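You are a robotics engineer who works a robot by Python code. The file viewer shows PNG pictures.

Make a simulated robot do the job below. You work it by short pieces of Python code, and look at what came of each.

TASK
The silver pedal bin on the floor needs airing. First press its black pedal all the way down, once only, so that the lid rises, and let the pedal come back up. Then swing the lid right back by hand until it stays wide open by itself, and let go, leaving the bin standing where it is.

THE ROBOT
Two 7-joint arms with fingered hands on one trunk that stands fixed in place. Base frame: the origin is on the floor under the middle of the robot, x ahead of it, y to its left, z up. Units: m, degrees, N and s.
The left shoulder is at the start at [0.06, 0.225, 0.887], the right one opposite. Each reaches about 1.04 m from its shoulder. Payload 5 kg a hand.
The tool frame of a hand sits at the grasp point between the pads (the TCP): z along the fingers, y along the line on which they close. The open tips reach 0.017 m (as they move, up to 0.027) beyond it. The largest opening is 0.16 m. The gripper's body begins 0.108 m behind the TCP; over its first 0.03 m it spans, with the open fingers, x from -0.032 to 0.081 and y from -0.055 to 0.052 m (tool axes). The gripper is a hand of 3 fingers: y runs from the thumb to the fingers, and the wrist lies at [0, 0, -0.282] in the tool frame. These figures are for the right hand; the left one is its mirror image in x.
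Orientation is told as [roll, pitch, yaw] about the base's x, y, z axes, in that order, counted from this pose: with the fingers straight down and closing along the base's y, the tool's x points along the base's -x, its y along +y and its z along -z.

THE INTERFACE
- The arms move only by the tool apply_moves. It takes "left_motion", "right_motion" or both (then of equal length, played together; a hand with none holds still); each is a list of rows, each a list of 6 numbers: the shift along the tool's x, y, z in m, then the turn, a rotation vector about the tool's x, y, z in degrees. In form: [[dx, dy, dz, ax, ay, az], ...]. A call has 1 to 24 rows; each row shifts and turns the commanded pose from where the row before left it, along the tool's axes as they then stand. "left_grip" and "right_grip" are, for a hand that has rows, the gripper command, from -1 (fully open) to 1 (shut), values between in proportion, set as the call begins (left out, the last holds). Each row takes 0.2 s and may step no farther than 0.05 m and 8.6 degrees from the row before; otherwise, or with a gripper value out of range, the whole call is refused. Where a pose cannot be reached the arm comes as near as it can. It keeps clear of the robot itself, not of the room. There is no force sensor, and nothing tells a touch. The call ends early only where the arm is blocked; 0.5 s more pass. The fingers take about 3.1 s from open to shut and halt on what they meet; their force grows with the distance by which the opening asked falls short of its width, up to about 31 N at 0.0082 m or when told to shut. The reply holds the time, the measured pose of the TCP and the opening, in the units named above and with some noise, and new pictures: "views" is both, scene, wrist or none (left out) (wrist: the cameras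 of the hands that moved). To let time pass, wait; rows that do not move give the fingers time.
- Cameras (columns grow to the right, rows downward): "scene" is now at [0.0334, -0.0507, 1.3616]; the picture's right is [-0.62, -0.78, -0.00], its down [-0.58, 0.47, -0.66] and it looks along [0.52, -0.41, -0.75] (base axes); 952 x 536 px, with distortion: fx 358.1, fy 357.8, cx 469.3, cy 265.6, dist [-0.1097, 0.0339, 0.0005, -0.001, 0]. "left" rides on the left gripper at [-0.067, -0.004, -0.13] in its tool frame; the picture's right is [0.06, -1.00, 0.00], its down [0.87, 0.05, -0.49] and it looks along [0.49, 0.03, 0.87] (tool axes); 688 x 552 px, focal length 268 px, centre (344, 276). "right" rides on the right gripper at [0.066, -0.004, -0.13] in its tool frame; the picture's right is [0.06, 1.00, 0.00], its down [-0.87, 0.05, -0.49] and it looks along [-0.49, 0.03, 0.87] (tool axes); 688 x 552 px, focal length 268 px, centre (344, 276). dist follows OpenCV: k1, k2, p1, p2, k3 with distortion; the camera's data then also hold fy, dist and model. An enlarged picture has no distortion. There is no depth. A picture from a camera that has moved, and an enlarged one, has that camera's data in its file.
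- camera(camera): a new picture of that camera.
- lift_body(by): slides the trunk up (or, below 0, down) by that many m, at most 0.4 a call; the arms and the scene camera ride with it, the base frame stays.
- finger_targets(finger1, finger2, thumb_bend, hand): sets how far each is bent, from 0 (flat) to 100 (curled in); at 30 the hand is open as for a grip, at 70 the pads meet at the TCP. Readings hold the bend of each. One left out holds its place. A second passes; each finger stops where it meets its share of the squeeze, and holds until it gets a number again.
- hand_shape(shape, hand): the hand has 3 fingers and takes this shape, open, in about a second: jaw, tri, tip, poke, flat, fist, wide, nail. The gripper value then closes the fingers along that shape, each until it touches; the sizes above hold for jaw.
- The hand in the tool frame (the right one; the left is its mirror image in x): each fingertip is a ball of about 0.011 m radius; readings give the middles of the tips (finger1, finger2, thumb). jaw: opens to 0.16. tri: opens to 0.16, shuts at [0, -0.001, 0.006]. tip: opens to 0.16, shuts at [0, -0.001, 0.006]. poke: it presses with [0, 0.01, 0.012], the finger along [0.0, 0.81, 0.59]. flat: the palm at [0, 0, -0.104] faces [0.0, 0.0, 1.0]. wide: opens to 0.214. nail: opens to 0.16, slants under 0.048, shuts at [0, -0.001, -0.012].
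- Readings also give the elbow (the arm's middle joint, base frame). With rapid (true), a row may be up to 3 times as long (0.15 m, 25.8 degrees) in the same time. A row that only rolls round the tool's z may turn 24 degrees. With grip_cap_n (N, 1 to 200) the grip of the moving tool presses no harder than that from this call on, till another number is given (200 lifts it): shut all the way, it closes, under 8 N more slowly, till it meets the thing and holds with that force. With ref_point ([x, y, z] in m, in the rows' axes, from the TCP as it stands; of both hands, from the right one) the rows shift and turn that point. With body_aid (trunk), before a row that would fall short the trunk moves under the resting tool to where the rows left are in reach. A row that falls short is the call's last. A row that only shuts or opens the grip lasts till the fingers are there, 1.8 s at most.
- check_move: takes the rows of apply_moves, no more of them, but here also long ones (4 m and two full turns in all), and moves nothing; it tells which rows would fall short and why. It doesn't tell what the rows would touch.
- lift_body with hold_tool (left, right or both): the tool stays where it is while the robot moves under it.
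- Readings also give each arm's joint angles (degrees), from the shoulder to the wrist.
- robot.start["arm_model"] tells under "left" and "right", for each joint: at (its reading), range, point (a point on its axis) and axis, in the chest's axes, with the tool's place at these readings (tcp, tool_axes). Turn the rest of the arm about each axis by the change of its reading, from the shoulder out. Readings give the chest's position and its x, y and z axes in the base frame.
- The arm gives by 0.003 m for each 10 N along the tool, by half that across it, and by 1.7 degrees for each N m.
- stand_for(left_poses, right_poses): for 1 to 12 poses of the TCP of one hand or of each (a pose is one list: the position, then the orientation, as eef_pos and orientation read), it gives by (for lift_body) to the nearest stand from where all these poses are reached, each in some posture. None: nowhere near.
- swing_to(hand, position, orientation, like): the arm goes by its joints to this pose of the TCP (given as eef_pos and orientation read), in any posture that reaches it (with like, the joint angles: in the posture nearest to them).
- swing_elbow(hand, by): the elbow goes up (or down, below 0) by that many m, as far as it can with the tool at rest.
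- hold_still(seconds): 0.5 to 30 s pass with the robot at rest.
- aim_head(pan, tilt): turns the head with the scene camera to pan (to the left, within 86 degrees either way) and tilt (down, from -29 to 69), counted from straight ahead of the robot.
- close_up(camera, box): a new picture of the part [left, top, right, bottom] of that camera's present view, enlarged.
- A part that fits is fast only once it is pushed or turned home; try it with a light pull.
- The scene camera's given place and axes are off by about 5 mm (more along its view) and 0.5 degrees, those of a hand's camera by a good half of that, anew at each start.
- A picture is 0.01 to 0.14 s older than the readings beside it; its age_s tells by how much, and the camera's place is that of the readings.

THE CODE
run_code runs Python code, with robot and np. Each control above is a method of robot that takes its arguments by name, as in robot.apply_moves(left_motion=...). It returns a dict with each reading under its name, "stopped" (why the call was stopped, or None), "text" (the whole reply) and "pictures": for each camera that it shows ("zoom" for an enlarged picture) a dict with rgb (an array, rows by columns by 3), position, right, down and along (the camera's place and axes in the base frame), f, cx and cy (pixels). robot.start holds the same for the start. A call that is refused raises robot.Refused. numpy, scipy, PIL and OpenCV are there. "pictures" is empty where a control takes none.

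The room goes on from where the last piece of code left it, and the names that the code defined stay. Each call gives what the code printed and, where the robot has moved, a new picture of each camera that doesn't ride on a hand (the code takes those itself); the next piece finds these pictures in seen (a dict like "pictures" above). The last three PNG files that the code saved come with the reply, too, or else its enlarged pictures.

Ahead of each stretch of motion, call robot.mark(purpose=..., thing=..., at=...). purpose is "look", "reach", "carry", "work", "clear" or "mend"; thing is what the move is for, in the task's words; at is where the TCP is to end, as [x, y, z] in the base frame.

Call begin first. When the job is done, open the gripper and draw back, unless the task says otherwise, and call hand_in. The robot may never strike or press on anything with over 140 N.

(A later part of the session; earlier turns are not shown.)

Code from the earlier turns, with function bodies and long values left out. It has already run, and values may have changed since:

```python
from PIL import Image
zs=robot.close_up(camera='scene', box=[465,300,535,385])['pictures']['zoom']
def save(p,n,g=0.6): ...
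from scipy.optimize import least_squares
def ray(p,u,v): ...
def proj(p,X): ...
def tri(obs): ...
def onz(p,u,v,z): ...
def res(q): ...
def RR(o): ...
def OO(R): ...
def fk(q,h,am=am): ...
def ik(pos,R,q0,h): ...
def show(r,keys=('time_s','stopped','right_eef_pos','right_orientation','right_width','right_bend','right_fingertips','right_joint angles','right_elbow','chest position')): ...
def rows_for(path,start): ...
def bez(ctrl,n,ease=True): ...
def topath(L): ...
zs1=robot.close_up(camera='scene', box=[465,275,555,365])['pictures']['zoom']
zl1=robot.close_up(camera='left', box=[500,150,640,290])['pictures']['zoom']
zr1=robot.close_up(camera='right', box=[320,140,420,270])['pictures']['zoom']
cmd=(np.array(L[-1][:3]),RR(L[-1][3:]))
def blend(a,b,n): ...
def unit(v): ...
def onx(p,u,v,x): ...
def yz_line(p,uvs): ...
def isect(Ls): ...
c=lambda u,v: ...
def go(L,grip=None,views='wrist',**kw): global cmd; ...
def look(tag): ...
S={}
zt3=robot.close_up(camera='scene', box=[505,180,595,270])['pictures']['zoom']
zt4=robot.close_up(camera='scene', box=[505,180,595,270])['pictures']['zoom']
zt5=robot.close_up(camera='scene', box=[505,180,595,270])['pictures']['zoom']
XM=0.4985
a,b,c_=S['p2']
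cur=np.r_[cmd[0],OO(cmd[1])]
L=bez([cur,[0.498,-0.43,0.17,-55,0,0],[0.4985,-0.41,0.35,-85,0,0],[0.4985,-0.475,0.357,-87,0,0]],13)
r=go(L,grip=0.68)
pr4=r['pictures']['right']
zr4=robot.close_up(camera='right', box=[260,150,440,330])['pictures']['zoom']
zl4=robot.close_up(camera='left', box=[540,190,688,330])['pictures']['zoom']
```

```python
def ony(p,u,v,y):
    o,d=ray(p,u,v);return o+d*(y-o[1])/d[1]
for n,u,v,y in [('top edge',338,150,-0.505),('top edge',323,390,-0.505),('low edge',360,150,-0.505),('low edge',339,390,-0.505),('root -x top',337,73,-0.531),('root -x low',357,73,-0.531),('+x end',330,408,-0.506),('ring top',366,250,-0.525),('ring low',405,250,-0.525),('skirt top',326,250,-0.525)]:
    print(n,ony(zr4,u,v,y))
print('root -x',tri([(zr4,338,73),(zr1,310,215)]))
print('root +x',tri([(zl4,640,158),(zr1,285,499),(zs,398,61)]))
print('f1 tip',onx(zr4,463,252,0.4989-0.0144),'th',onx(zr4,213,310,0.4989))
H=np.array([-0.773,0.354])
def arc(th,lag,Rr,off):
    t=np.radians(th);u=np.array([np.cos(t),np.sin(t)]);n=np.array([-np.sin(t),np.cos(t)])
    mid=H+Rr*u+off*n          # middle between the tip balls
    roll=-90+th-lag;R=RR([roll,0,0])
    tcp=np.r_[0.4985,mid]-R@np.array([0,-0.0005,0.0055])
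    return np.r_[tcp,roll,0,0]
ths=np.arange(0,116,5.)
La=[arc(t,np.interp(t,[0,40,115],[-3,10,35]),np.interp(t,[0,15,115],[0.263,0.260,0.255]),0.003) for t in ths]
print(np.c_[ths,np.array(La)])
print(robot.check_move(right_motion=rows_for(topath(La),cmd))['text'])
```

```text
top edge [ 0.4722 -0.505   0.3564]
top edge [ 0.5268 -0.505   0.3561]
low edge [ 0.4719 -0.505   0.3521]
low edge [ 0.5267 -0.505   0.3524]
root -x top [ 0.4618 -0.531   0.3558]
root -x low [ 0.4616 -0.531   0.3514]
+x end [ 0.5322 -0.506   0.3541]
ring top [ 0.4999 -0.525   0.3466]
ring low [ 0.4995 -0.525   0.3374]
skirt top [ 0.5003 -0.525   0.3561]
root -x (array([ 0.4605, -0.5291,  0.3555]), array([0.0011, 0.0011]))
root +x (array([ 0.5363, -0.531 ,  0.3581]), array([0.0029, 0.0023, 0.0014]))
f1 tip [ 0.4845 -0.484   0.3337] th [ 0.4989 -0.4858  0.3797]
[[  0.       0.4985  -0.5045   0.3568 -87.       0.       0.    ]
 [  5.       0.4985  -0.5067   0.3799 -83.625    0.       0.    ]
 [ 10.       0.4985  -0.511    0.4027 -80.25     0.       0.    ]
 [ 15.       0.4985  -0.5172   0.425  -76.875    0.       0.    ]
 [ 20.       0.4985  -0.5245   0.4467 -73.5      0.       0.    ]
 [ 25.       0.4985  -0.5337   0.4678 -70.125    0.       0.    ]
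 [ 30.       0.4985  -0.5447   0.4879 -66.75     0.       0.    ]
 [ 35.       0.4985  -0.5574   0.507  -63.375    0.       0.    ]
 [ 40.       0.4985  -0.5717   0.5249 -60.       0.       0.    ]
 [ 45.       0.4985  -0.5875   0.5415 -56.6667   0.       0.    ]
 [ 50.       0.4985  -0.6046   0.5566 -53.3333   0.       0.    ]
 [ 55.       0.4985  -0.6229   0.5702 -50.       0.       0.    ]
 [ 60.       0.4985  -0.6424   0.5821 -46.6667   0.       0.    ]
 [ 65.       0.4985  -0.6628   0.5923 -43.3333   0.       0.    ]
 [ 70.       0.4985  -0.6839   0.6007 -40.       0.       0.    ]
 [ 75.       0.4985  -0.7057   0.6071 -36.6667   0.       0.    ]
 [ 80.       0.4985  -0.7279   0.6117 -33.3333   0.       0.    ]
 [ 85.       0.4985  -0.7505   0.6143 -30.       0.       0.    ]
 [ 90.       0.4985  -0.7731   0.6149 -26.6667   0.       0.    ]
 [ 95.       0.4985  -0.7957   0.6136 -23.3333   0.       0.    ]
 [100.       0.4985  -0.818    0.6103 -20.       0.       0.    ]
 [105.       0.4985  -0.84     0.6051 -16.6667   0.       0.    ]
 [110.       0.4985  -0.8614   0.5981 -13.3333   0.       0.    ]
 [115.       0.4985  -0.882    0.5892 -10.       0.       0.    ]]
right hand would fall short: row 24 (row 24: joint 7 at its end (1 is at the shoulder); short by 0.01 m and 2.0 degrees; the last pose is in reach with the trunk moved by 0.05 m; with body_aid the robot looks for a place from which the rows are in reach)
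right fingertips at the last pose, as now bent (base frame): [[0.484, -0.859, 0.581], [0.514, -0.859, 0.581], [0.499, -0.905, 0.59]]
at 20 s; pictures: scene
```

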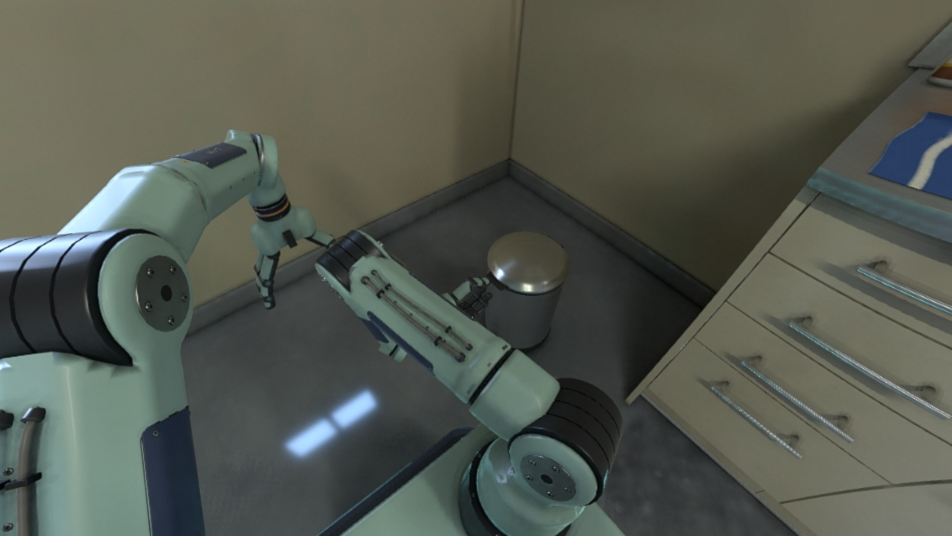

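```python
r=go([[0.4985,y,z,-87,0,0] for y,z in [(-0.484,0.3555),(-0.493,0.3545),(-0.500,0.354),(-0.5045,0.354)]],grip=0.8)
zr5=robot.close_up(camera='right', box=[260,150,440,330])['pictures']['zoom'];save(zr5,'B.png',0.55)
zl5=robot.close_up(camera='left', box=[570,200,688,310])['pictures']['zoom'];save(zl5,'C.png',0.6)
# hinge from the lid's underside at 70 and 65 deg, tied to the rim seen in the same pictures
rim=[(zt4,u,v) for u,v in [(105,480),(130,409),(200,352),(320,327),(420,342),(560,455),(581,520)]]+[(S['p3'][2],u,v) for u,v in [(333,275),(545,290),(420,203),(440,358),(370,335),(510,338)]]
s=least_squares(lambda q:[np.linalg.norm(onz(p_,u,v,0.3466)[:2]-q[:2])-q[2] for p_,u,v in rim],[0.5,-0.65,0.12]);print('rim',s.x,s.fun)
und=[(309,75),(345,66),(400,79),(480,122),(560,190),(630,280),(676,390),(672,425),(640,441),(590,432),(430,318),(360,240),(315,160),(303,100)]
def resl(q,rad):
    c_=np.array([s.x[0],q[0],q[1]]);n=np.array([0,-np.sin(q[2]),np.cos(q[2])]);o_=[]
    for u,v in und:
        o,d=ray(zt4,u,v);X=o+d*((c_-o)@n)/(d@n);o_.append(np.linalg.norm(X-c_)-q[3])
    return o_
s2=least_squares(resl,[-0.73,0.47,1.2,0.123],args=(0.123,));print(s2.x,np.degrees(s2.x[2]),s2.fun)
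t=s2.x[2];Rm=np.array([[np.cos(t),-np.sin(t)],[np.sin(t),np.cos(t)]])
c0=np.array([s.x[1],0.349]);Hh=np.linalg.solve(np.eye(2)-Rm,s2.x[:2]-Rm@c0);print('hinge',Hh,'shifted',Hh+[-0.6497-s.x[1],0])
```

```text
time_s 21.6
stopped None
right_eef_pos [0.4981, -0.5034, 0.3557]
right_orientation [-87.3, 0.0, 0.0]
right_width 0.0161
right_bend [66.0, 66.0, 66.0]
right_fingertips [[0.0153, 0.0178, 0.0062], [-0.0155, 0.0177, 0.0066], [-0.0005, -0.0197, 0.0053]]
right_joint angles [-12.8, 84.4, -30.7, 101.0, -109.0, 91.3, -27.4]
right_elbow [0.4573, -0.1605, 0.7161]
chest position [-0.0011, -0.0007, 0.6866]
rim [ 0.499  -0.6535  0.1239] [-0.0003 -0.0007 -0.0003  0.0004  0.0019 -0.0009  0.001  -0.0002  0.0017 -0.0016  0.0012  0.002  -0.0042]
[-0.7322  0.4648  1.1934  0.1241] 68.37527647049029 [ 0.0015 -0.002  -0.0025  0.0008  0.0026 -0.0004 -0.0011  0.0004 -0.      0.0002 -0.0021  0.002   0.0004  0.    ]
hinge [-0.7781  0.3489] shifted [-0.7743  0.3489]
at 22 s; pictures: scene, B.png, C.png
```

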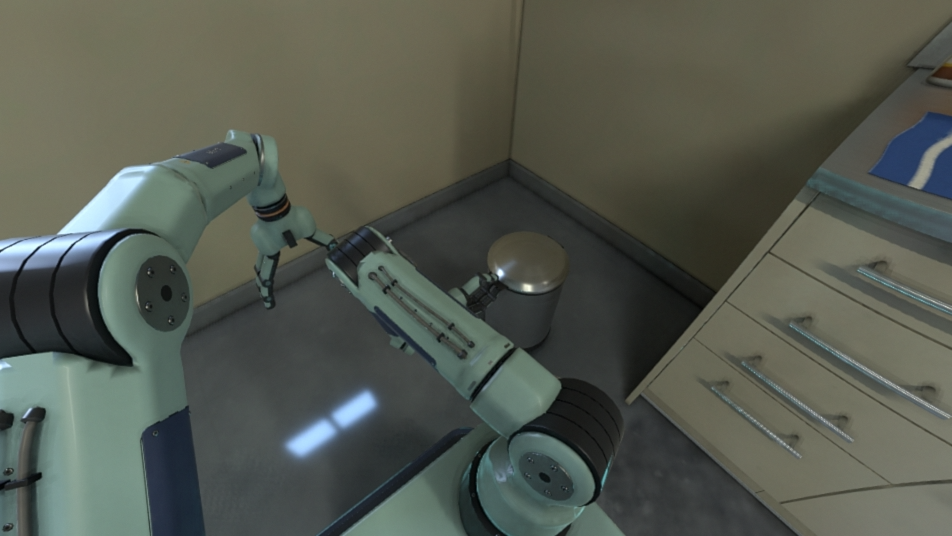

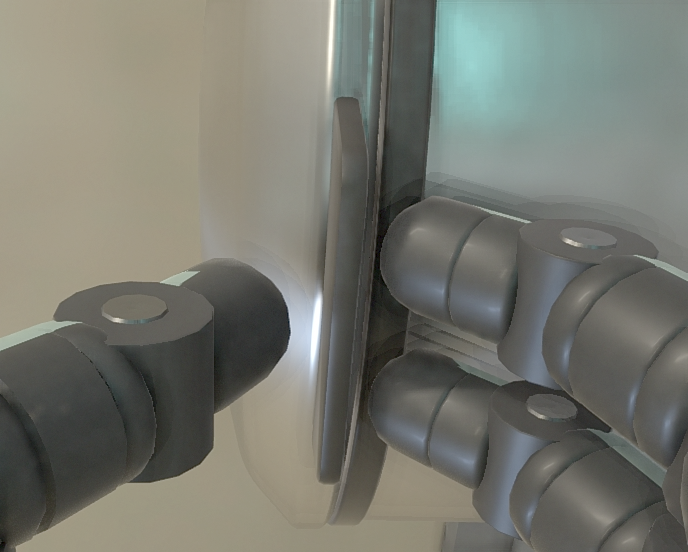

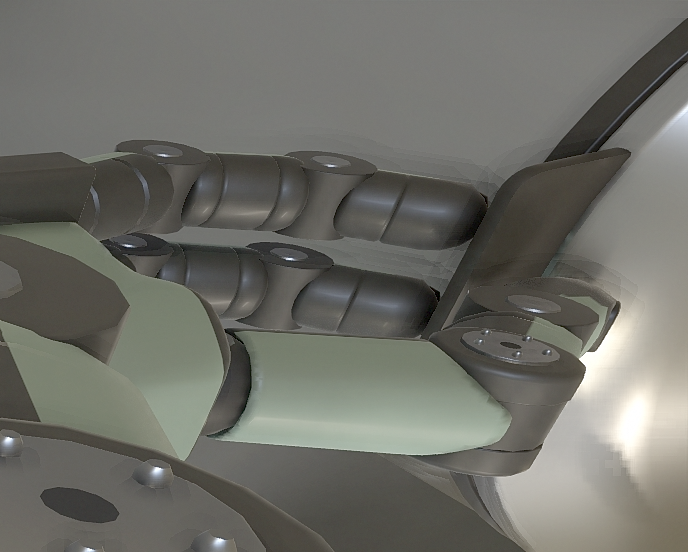

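```python
from PIL import ImageDraw
def tips(r):
    R=RR(r['right_orientation']);return np.array(r['right_eef_pos'])+np.array(r['right_fingertips'])@R.T
T=tips(r);print(T)
def overlay(p,T,lines,n):
    im=Image.fromarray((255*(p['rgb']/255.)**0.55).astype(np.uint8));d=ImageDraw.Draw(im)
    for X in T:
        u,v=proj(p,X)[0];rr=0.011*p['f']/((X-p['position'])@p['along']);d.ellipse([u-rr,v-rr,u+rr,v+rr],outline='red')
    for Ln in lines: d.line([tuple(a) for a in proj(p,np.array(Ln))],fill='lime')
    im.save(n)
tab=[[0.4605,-0.531,0.354],[0.4605,-0.5043,0.354],[0.536,-0.5043,0.354],[0.536,-0.531,0.354]]
overlay(zl5,T,[tab],'C.png');overlay(zr5,T,[tab],'B.png')
zs5=robot.close_up(camera='scene', box=[470,260,520,305])['pictures']['zoom'];overlay(zs5,T,[tab],'A.png')
```

```text
[[ 0.4828 -0.5088  0.3376]
 [ 0.5136 -0.5092  0.3377]
 [ 0.4986 -0.5096  0.3751]]
at 22 s; pictures: C.png, B.png, A.png
```

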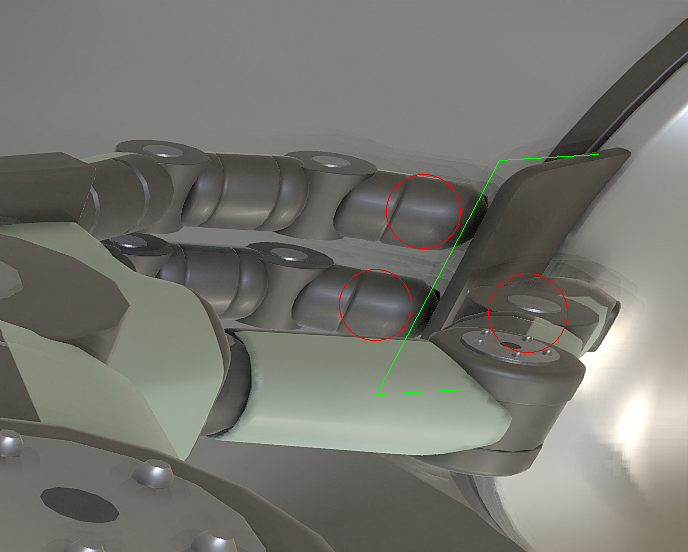

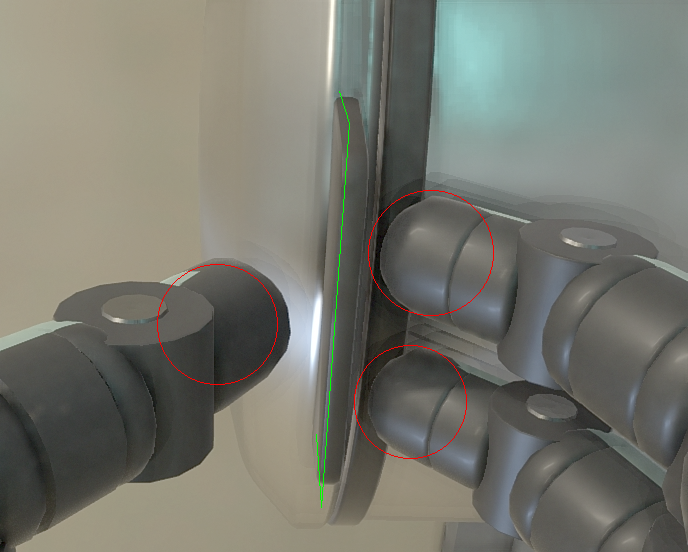

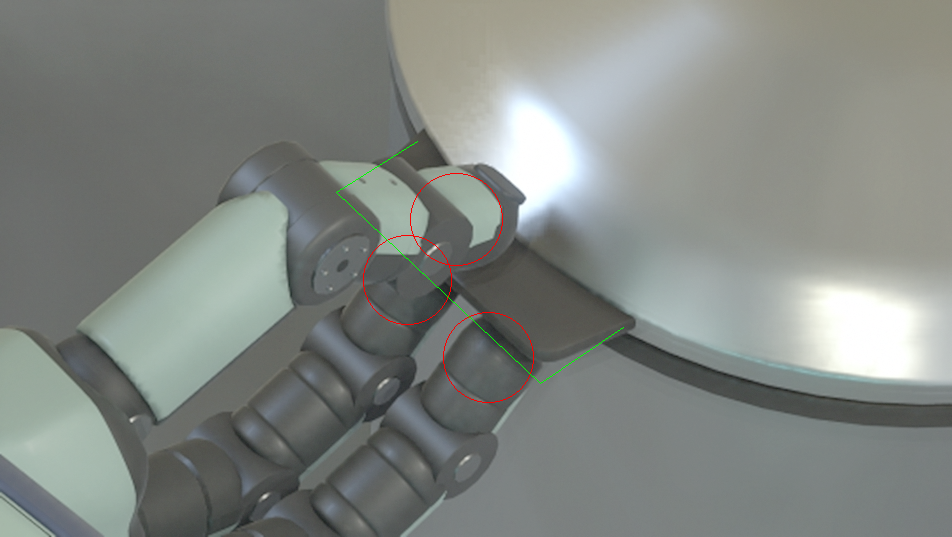

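```python
H=np.array([-0.774,0.349])
def lidpose(t):
    return arc(t,np.interp(t,[0,15,40,70,100,110,120],[-3,2,10,20,30,34,42]),np.interp(t,[0,2,6,15,40,70,100,120],[0.2645,0.263,0.260,0.259,0.258,0.2555,0.2525,0.2495]),0.005)
ths=[1.5,4,7.5,12,17,22.5,28,34,40,46,52,58,64,70,75.5,80.5,85,88]
La=[lidpose(t) for t in ths];print(np.array(La)[[0,1,2,-1]])
print(robot.check_move(right_motion=rows_for(topath(La+[lidpose(t) for t in (94,100,105,110,115,120)]),cmd))['text'])
robot.mark(purpose='work',thing='lid',at=[float(v) for v in lidpose(105)[:3]])
r=go(La)
def look2(r):
    global zr6,zs6
    zr6=robot.close_up(camera='right', box=[240,130,460,350])['pictures']['zoom'];save(zr6,'B.png',0.55)
    zs6=robot.close_up(camera='scene', box=[470,130,650,360])['pictures']['zoom'];save(zs6,'C.png',0.6)
    save(r['pictures']['right'],'A.png',0.6);print(tips(r))
look2(r)
```

```text
[[  0.4985  -0.5053   0.3608 -86.       0.       0.    ]
 [  0.4985  -0.508    0.3723 -84.3333   0.       0.    ]
 [  0.4985  -0.5115   0.3881 -82.       0.       0.    ]
 [  0.4985  -0.7671   0.6073 -28.       0.       0.    ]]
right hand would fall short: row 24 (row 24: joint 7 at its end (1 is at the shoulder); short by 0.018 m and 1.0 degrees; the last pose is in reach with the trunk moved by 0.1 m; with body_aid the robot looks for a place from which the rows are in reach)
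right fingertips at the last pose, as now bent (base frame): [[0.484, -0.884, 0.56], [0.514, -0.884, 0.56], [0.499, -0.92, 0.569]]
time_s 25.7
stopped None
right_eef_pos [0.4997, -0.7676, 0.6073]
right_orientation [-27.9, -0.2, -0.3]
right_width 0.0165
right_bend [66.0, 66.0, 66.0]
right_fingertips [[0.015, 0.0189, 0.0066], [-0.0155, 0.0177, 0.0066], [-0.0005, -0.0197, 0.0053]]
right_joint angles [22.6, 24.6, -20.1, 81.2, -52.9, 57.2, -125.1]
right_elbow [0.2398, -0.4272, 0.9836]
chest position [0.0001, -0.0009, 0.6875]
[[ 0.4848 -0.7539  0.5926]
 [ 0.5153 -0.7551  0.5932]
 [ 0.5001 -0.7875  0.6118]]
at 26 s; pictures: scene, B.png, C.png, A.png
```

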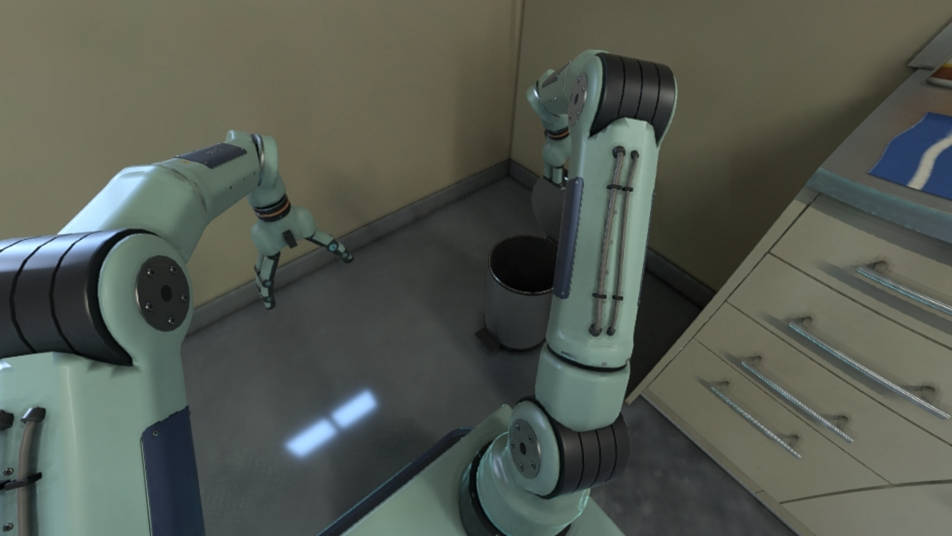

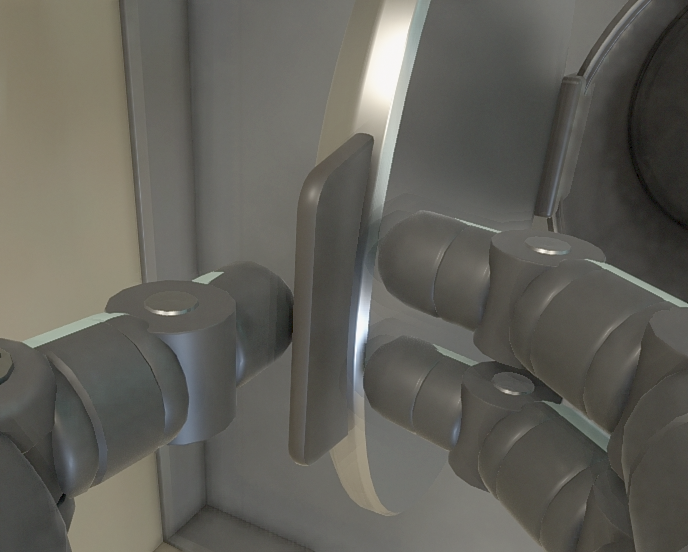

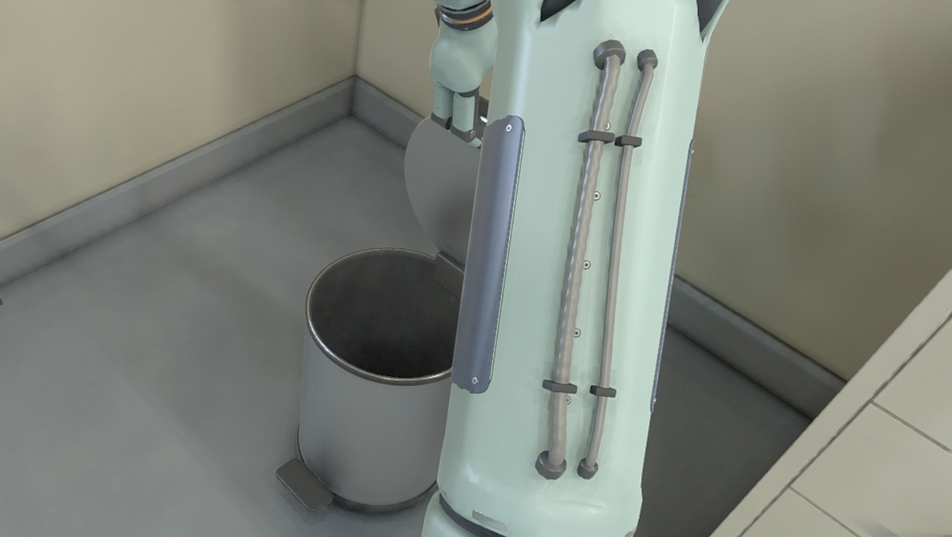

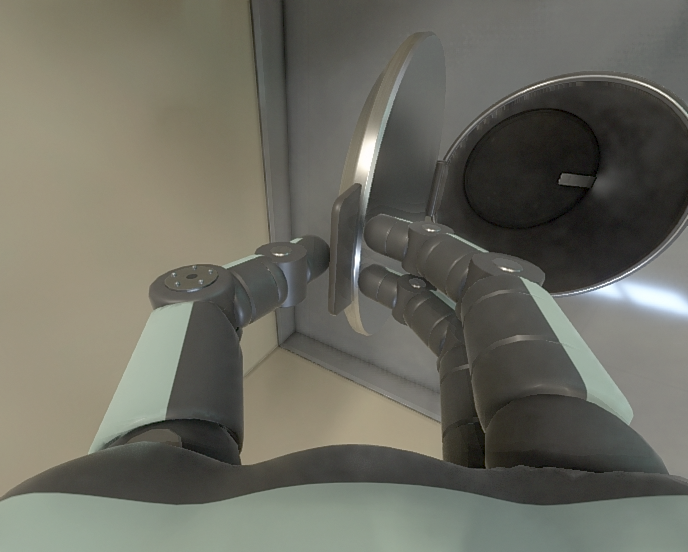

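```python
zr6a=zr6
r=go([lidpose(t) for t in (90,93,96,98)])
look2(r)
```

```text
time_s 27.0
stopped None
right_eef_pos [0.5006, -0.8063, 0.6056]
right_orientation [-21.2, -0.1, -0.1]
right_width 0.0172
right_bend [65.0, 65.0, 66.0]
right_fingertips [[0.0149, 0.0197, 0.0074], [-0.0152, 0.0196, 0.0053], [-0.0005, -0.0197, 0.0053]]
right_joint angles [32.4, 30.2, -15.5, 65.8, -43.1, 67.1, -143.7]
right_elbow [0.2515, -0.4636, 0.9473]
chest position [0.0, -0.0007, 0.6875]
[[ 0.4858 -0.7906  0.5916]
 [ 0.5158 -0.79    0.5936]
 [ 0.5011 -0.8266  0.6078]]
at 27 s; pictures: scene, B.png, C.png, A.png
```

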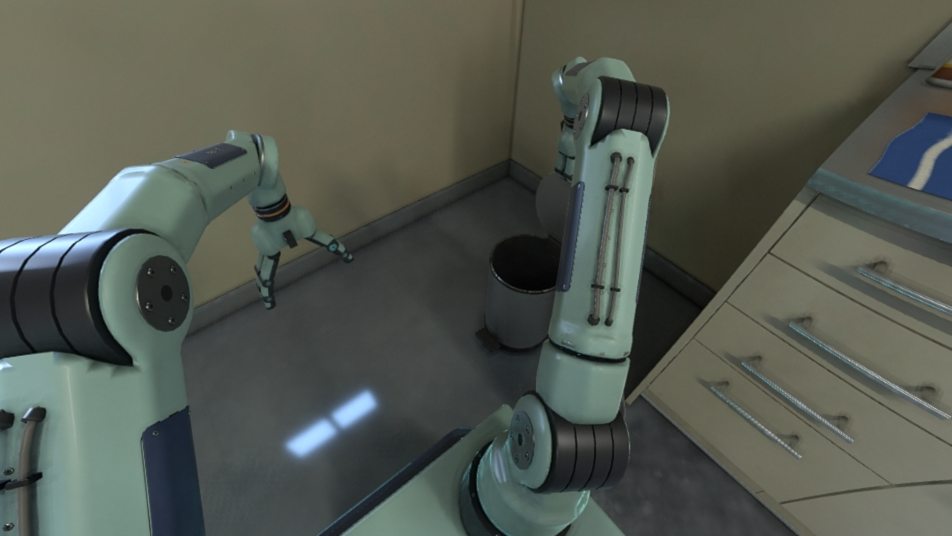

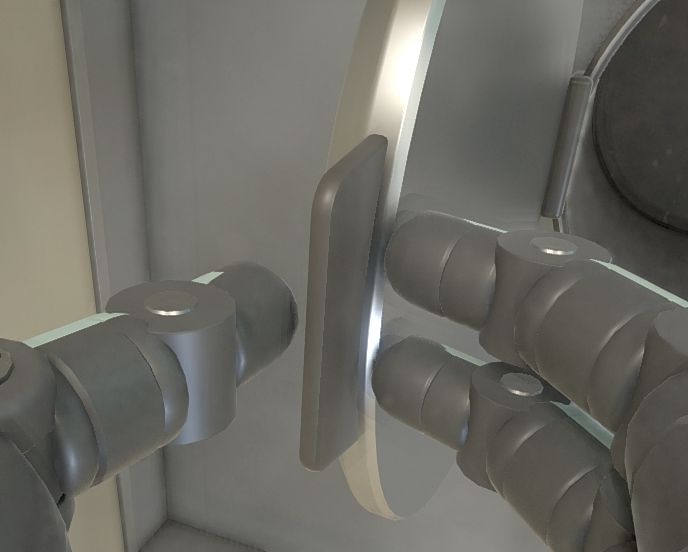

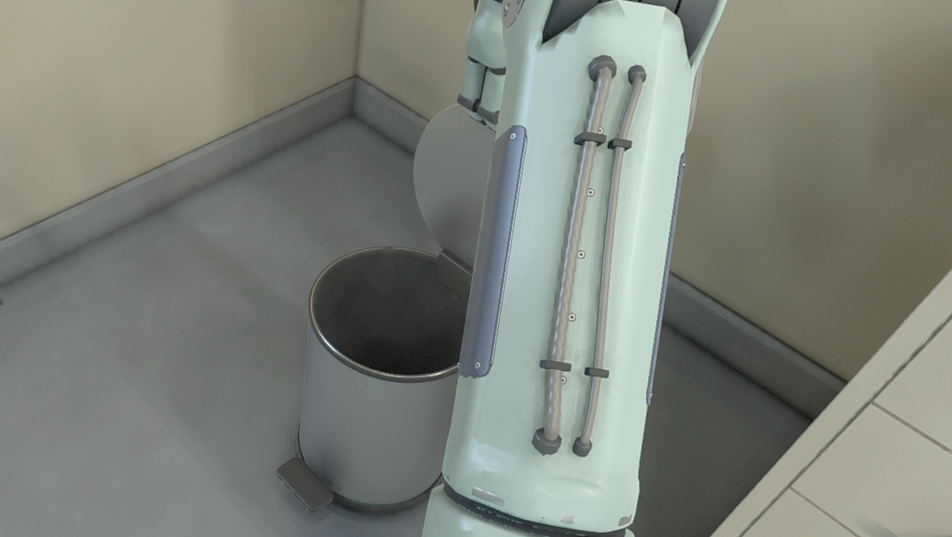

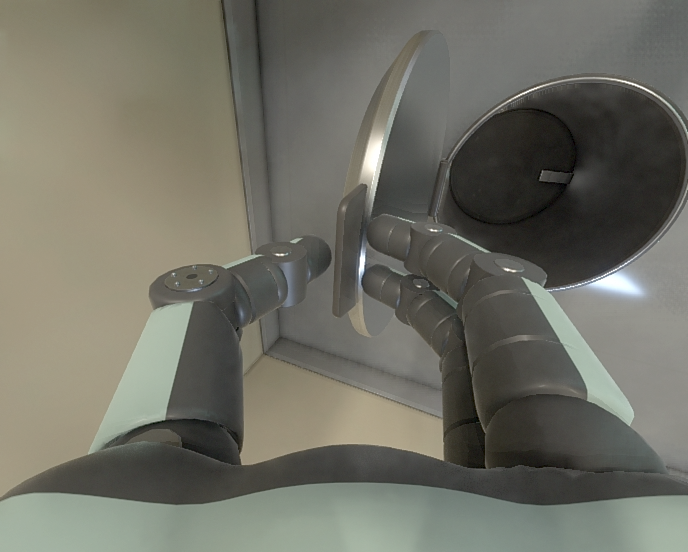

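```python
zs7=robot.close_up(camera='scene', box=[465,275,555,365])['pictures']['zoom'];blend(zs1,zs7,'bl.png')
zl7=robot.close_up(camera='left', box=[500,150,640,290])['pictures']['zoom'];blend(zl1,zl7,'bl2.png')
zr7=robot.close_up(camera='right', box=[400,120,500,250])['pictures']['zoom'];save(zr7,'B.png',0.55)
print(zs1['position'],zs7['position'])
```

```text
[ 0.0335 -0.0507  1.1638] [ 0.0333 -0.0502  1.1617]
at 27 s; pictures: bl.png, bl2.png, B.png
```

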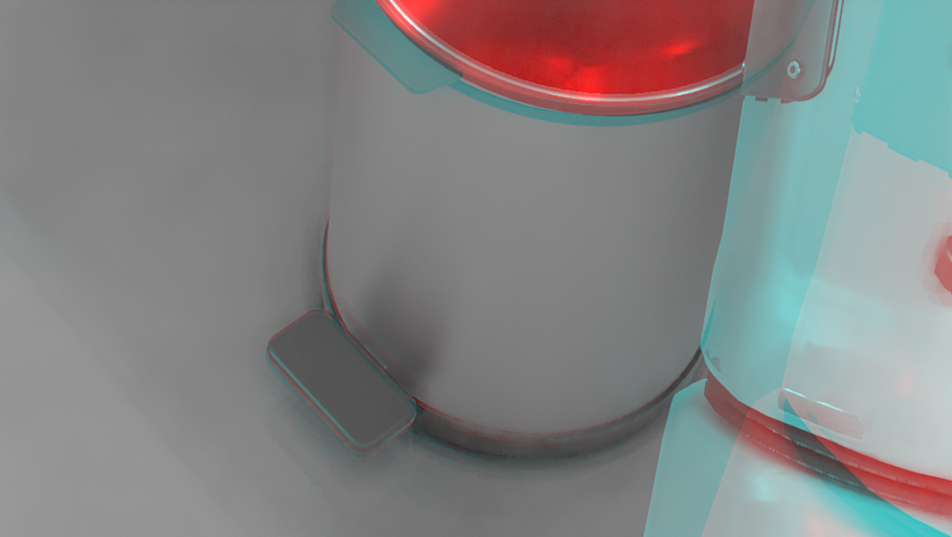

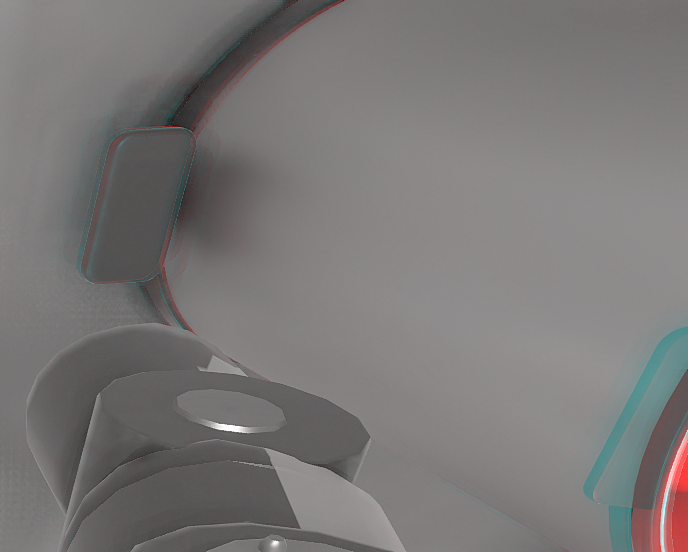

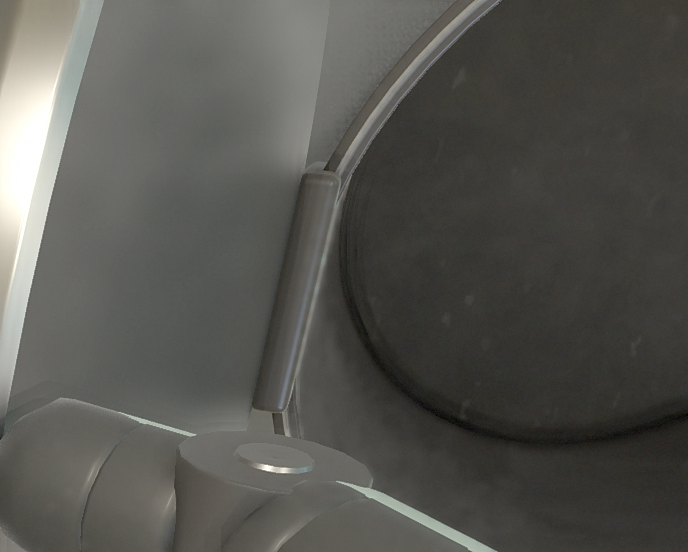

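```python
robot.mark(purpose='clear',thing='lid',at=[0.49,-0.70,0.75])
r=go([lidpose(t) for t in (97.7,97.3,96.8,96.3,95.9,95.5)],grip=0.3)
look2(r)
zl8=robot.close_up(camera='left', box=[500,150,640,290])['pictures']['zoom'];blend(zl1,zl8,'A.png')
```

```text
time_s 28.6
stopped None
right_eef_pos [0.4987, -0.7993, 0.6053]
right_orientation [-23.3, -0.1, 0.0]
right_width 0.0571
right_bend [56.0, 56.0, 56.0]
right_fingertips [[0.0148, 0.0393, 0.0056], [-0.0147, 0.0391, 0.0058], [0.0002, -0.0397, 0.0041]]
right_joint angles [30.3, 28.3, -16.6, 70.5, -45.1, 63.1, -138.8]
right_elbow [0.247, -0.4521, 0.9619]
chest position [0.0001, -0.001, 0.6875]
[[ 0.4839 -0.7654  0.5846]
 [ 0.5134 -0.7657  0.5845]
 [ 0.4985 -0.8374  0.6172]]
at 29 s; pictures: scene, B.png, C.png, A.png
```

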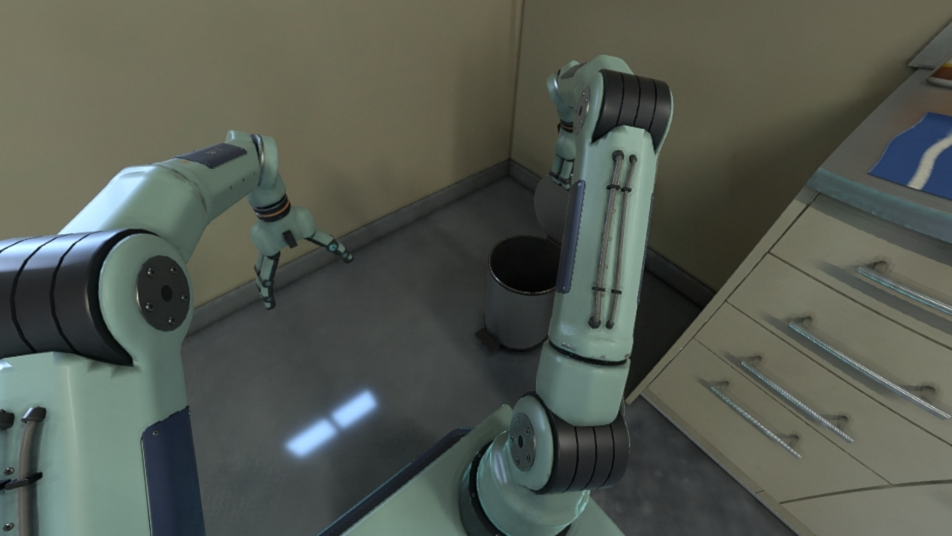

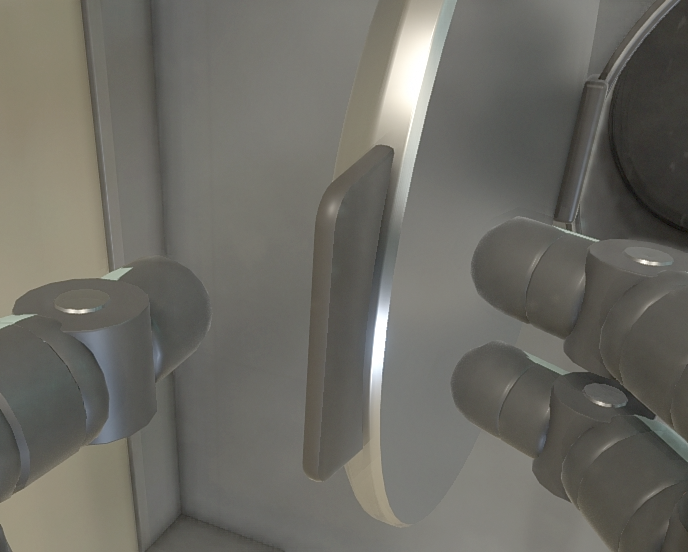

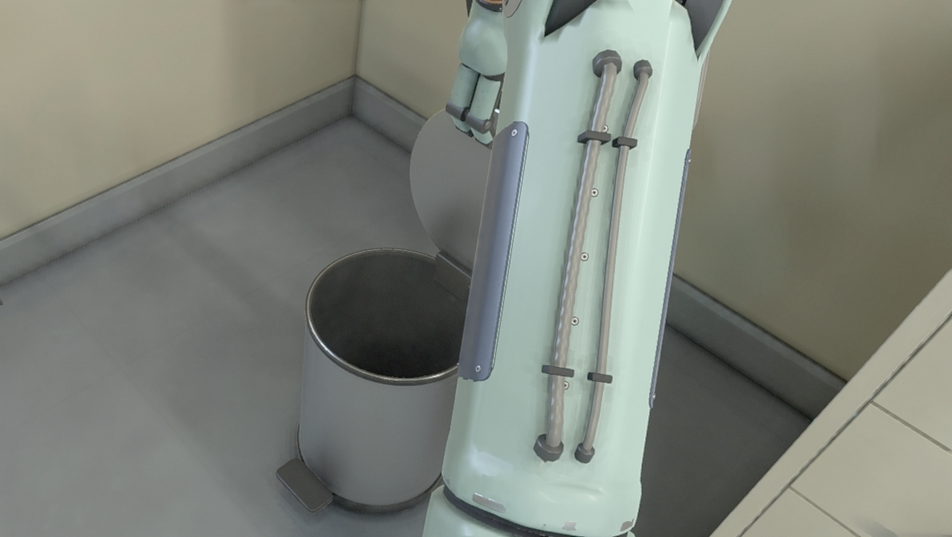

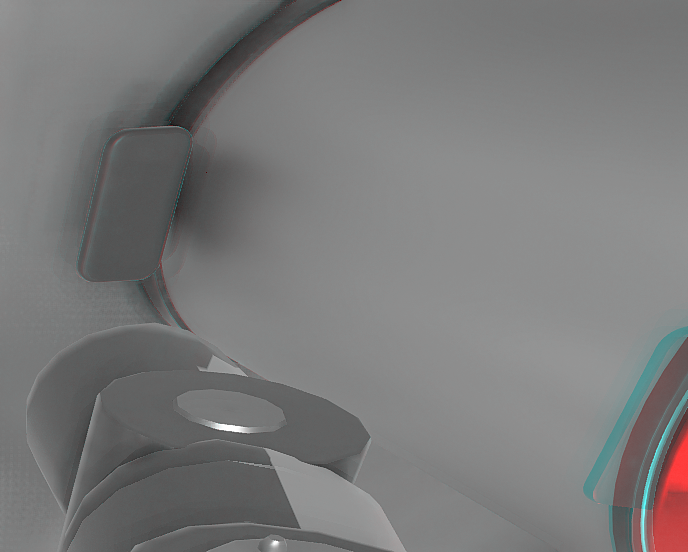

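```python
cur=np.r_[cmd[0],OO(cmd[1])]
L=bez([cur,[0.4985,-0.795,0.70,-23,0,0],[0.49,-0.73,0.74,-22,0,0],[0.47,-0.56,0.72,-18,0,0]],14)
ck=robot.check_move(right_motion=rows_for(topath(L),cmd))['text'];print(ck);print(np.array(L)[:6])
if 'every row is in reach' in ck:
    robot.mark(purpose='clear',thing='lid',at=[0.47,-0.56,0.72])
    r=go(L,grip=-1)
    save(r['pictures']['right'],'A.png',0.6)
    zs9=robot.close_up(camera='scene', box=[460,150,630,370])['pictures']['zoom'];save(zs9,'B.png',0.6)
    zs9b=robot.close_up(camera='scene', box=[465,275,555,365])['pictures']['zoom'];blend(zs1,zs9b,'C.png')
```

```text
every row is in reach
right fingertips at the last pose, as now bent (base frame): [[0.456, -0.523, 0.703], [0.486, -0.523, 0.703], [0.471, -0.598, 0.729]]
[[  0.4984  -0.7994   0.6182 -22.9932   0.       0.    ]
 [  0.4982  -0.7965   0.6347 -22.9603   0.       0.    ]
 [  0.4975  -0.7903   0.6541 -22.8729   0.       0.    ]
 [  0.4962  -0.7791   0.6745 -22.6899   0.       0.    ]
 [  0.4941  -0.7615   0.6931 -22.3752   0.       0.    ]
 [  0.4913  -0.7384   0.7074 -21.9308   0.       0.    ]]
time_s 31.7
stopped None
right_eef_pos [0.4706, -0.5581, 0.7198]
right_orientation [-18.4, -0.3, -0.1]
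right_width 0.16
right_bend [30.0, 30.0, 30.0]
right_fingertips [[0.0152, 0.0908, 0.0052], [-0.0151, 0.0909, 0.006], [-0.0005, -0.092, 0.0055]]
right_joint angles [5.9, 5.2, -12.3, 96.0, -61.6, 82.7, -121.0]
right_elbow [0.1346, -0.3744, 1.058]
chest position [0.0001, -0.0009, 0.6875]
at 32 s; pictures: scene, A.png, B.png, C.png
```

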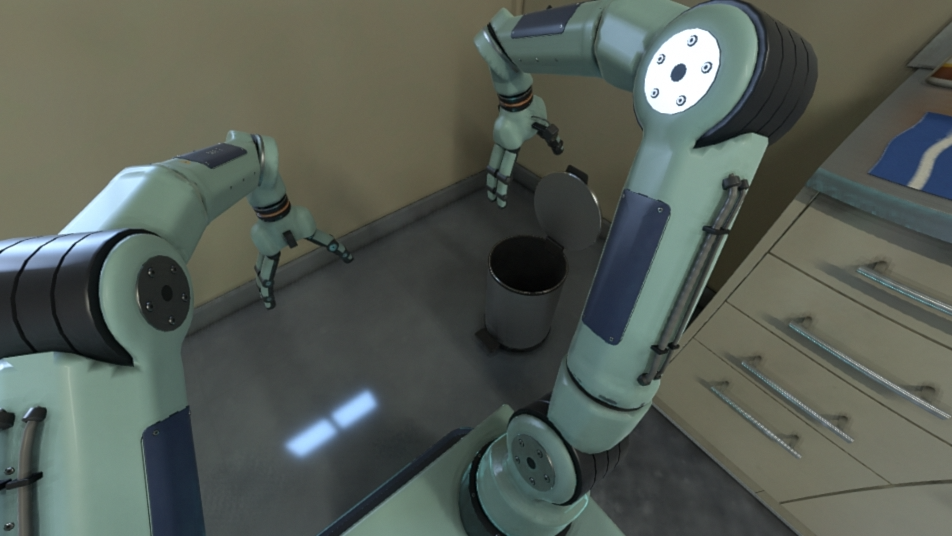

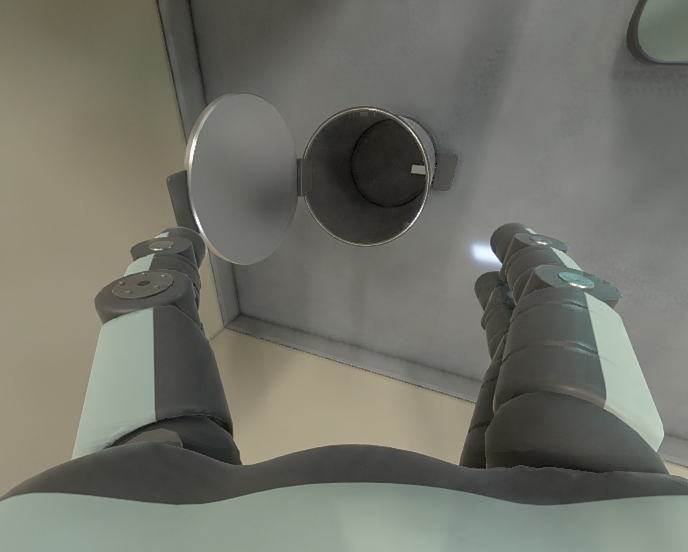

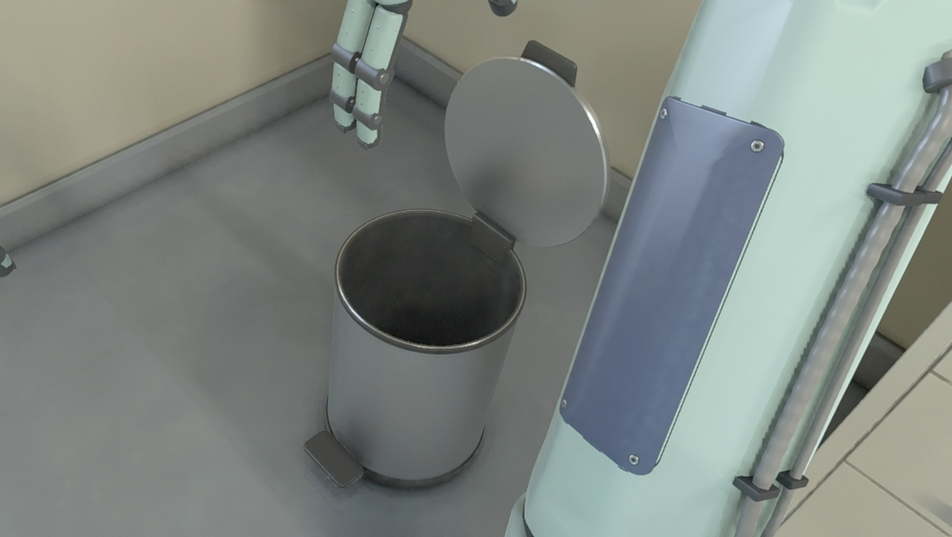

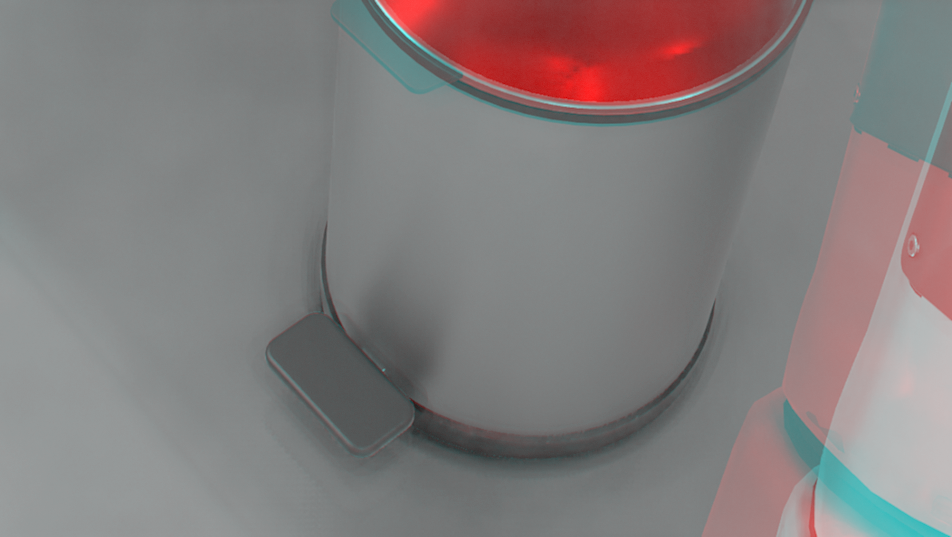

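```python
prf=r['pictures']['right']
for nm,obs in [('-x',[(zs9,578,66),(prf,166,176)]),('+x',[(zs9,529,39),(prf,178,226)])]:
    X,e=tri(obs);print(nm,X,e,90+np.degrees(np.arctan2(-(X[1]+0.774),X[2]-0.349))-1.1)
print('at release',onx(zr6,325,190,0.4635),onx(zr6,311,478,0.5335))
```

```text
-x [ 0.4638 -0.8001  0.6163] [0.0037 0.0037] 94.47000046001891
+x [ 0.5021 -0.754   0.6521] [0.0011 0.0011] 85.11831389983976
at release [ 0.4635 -0.7956  0.6191] [ 0.5335 -0.7977  0.6128]
at 32 s; pictures: none, as the robot has not moved
```

```python
for X in (onx(zs9,529,39,0.5345),onx(zs9,578,66,0.4625)):
    print(X,90+np.degrees(np.arctan2(-(X[1]+0.774),X[2]-0.349))-1.1)
```

```text
[ 0.5345 -0.8039  0.6173] 95.2623275369865
[ 0.4625 -0.8017  0.6196] 94.74606737331311
at 32 s; pictures: none, as the robot has not moved
```

Request:
hand_in()

```text
Handed in.
```

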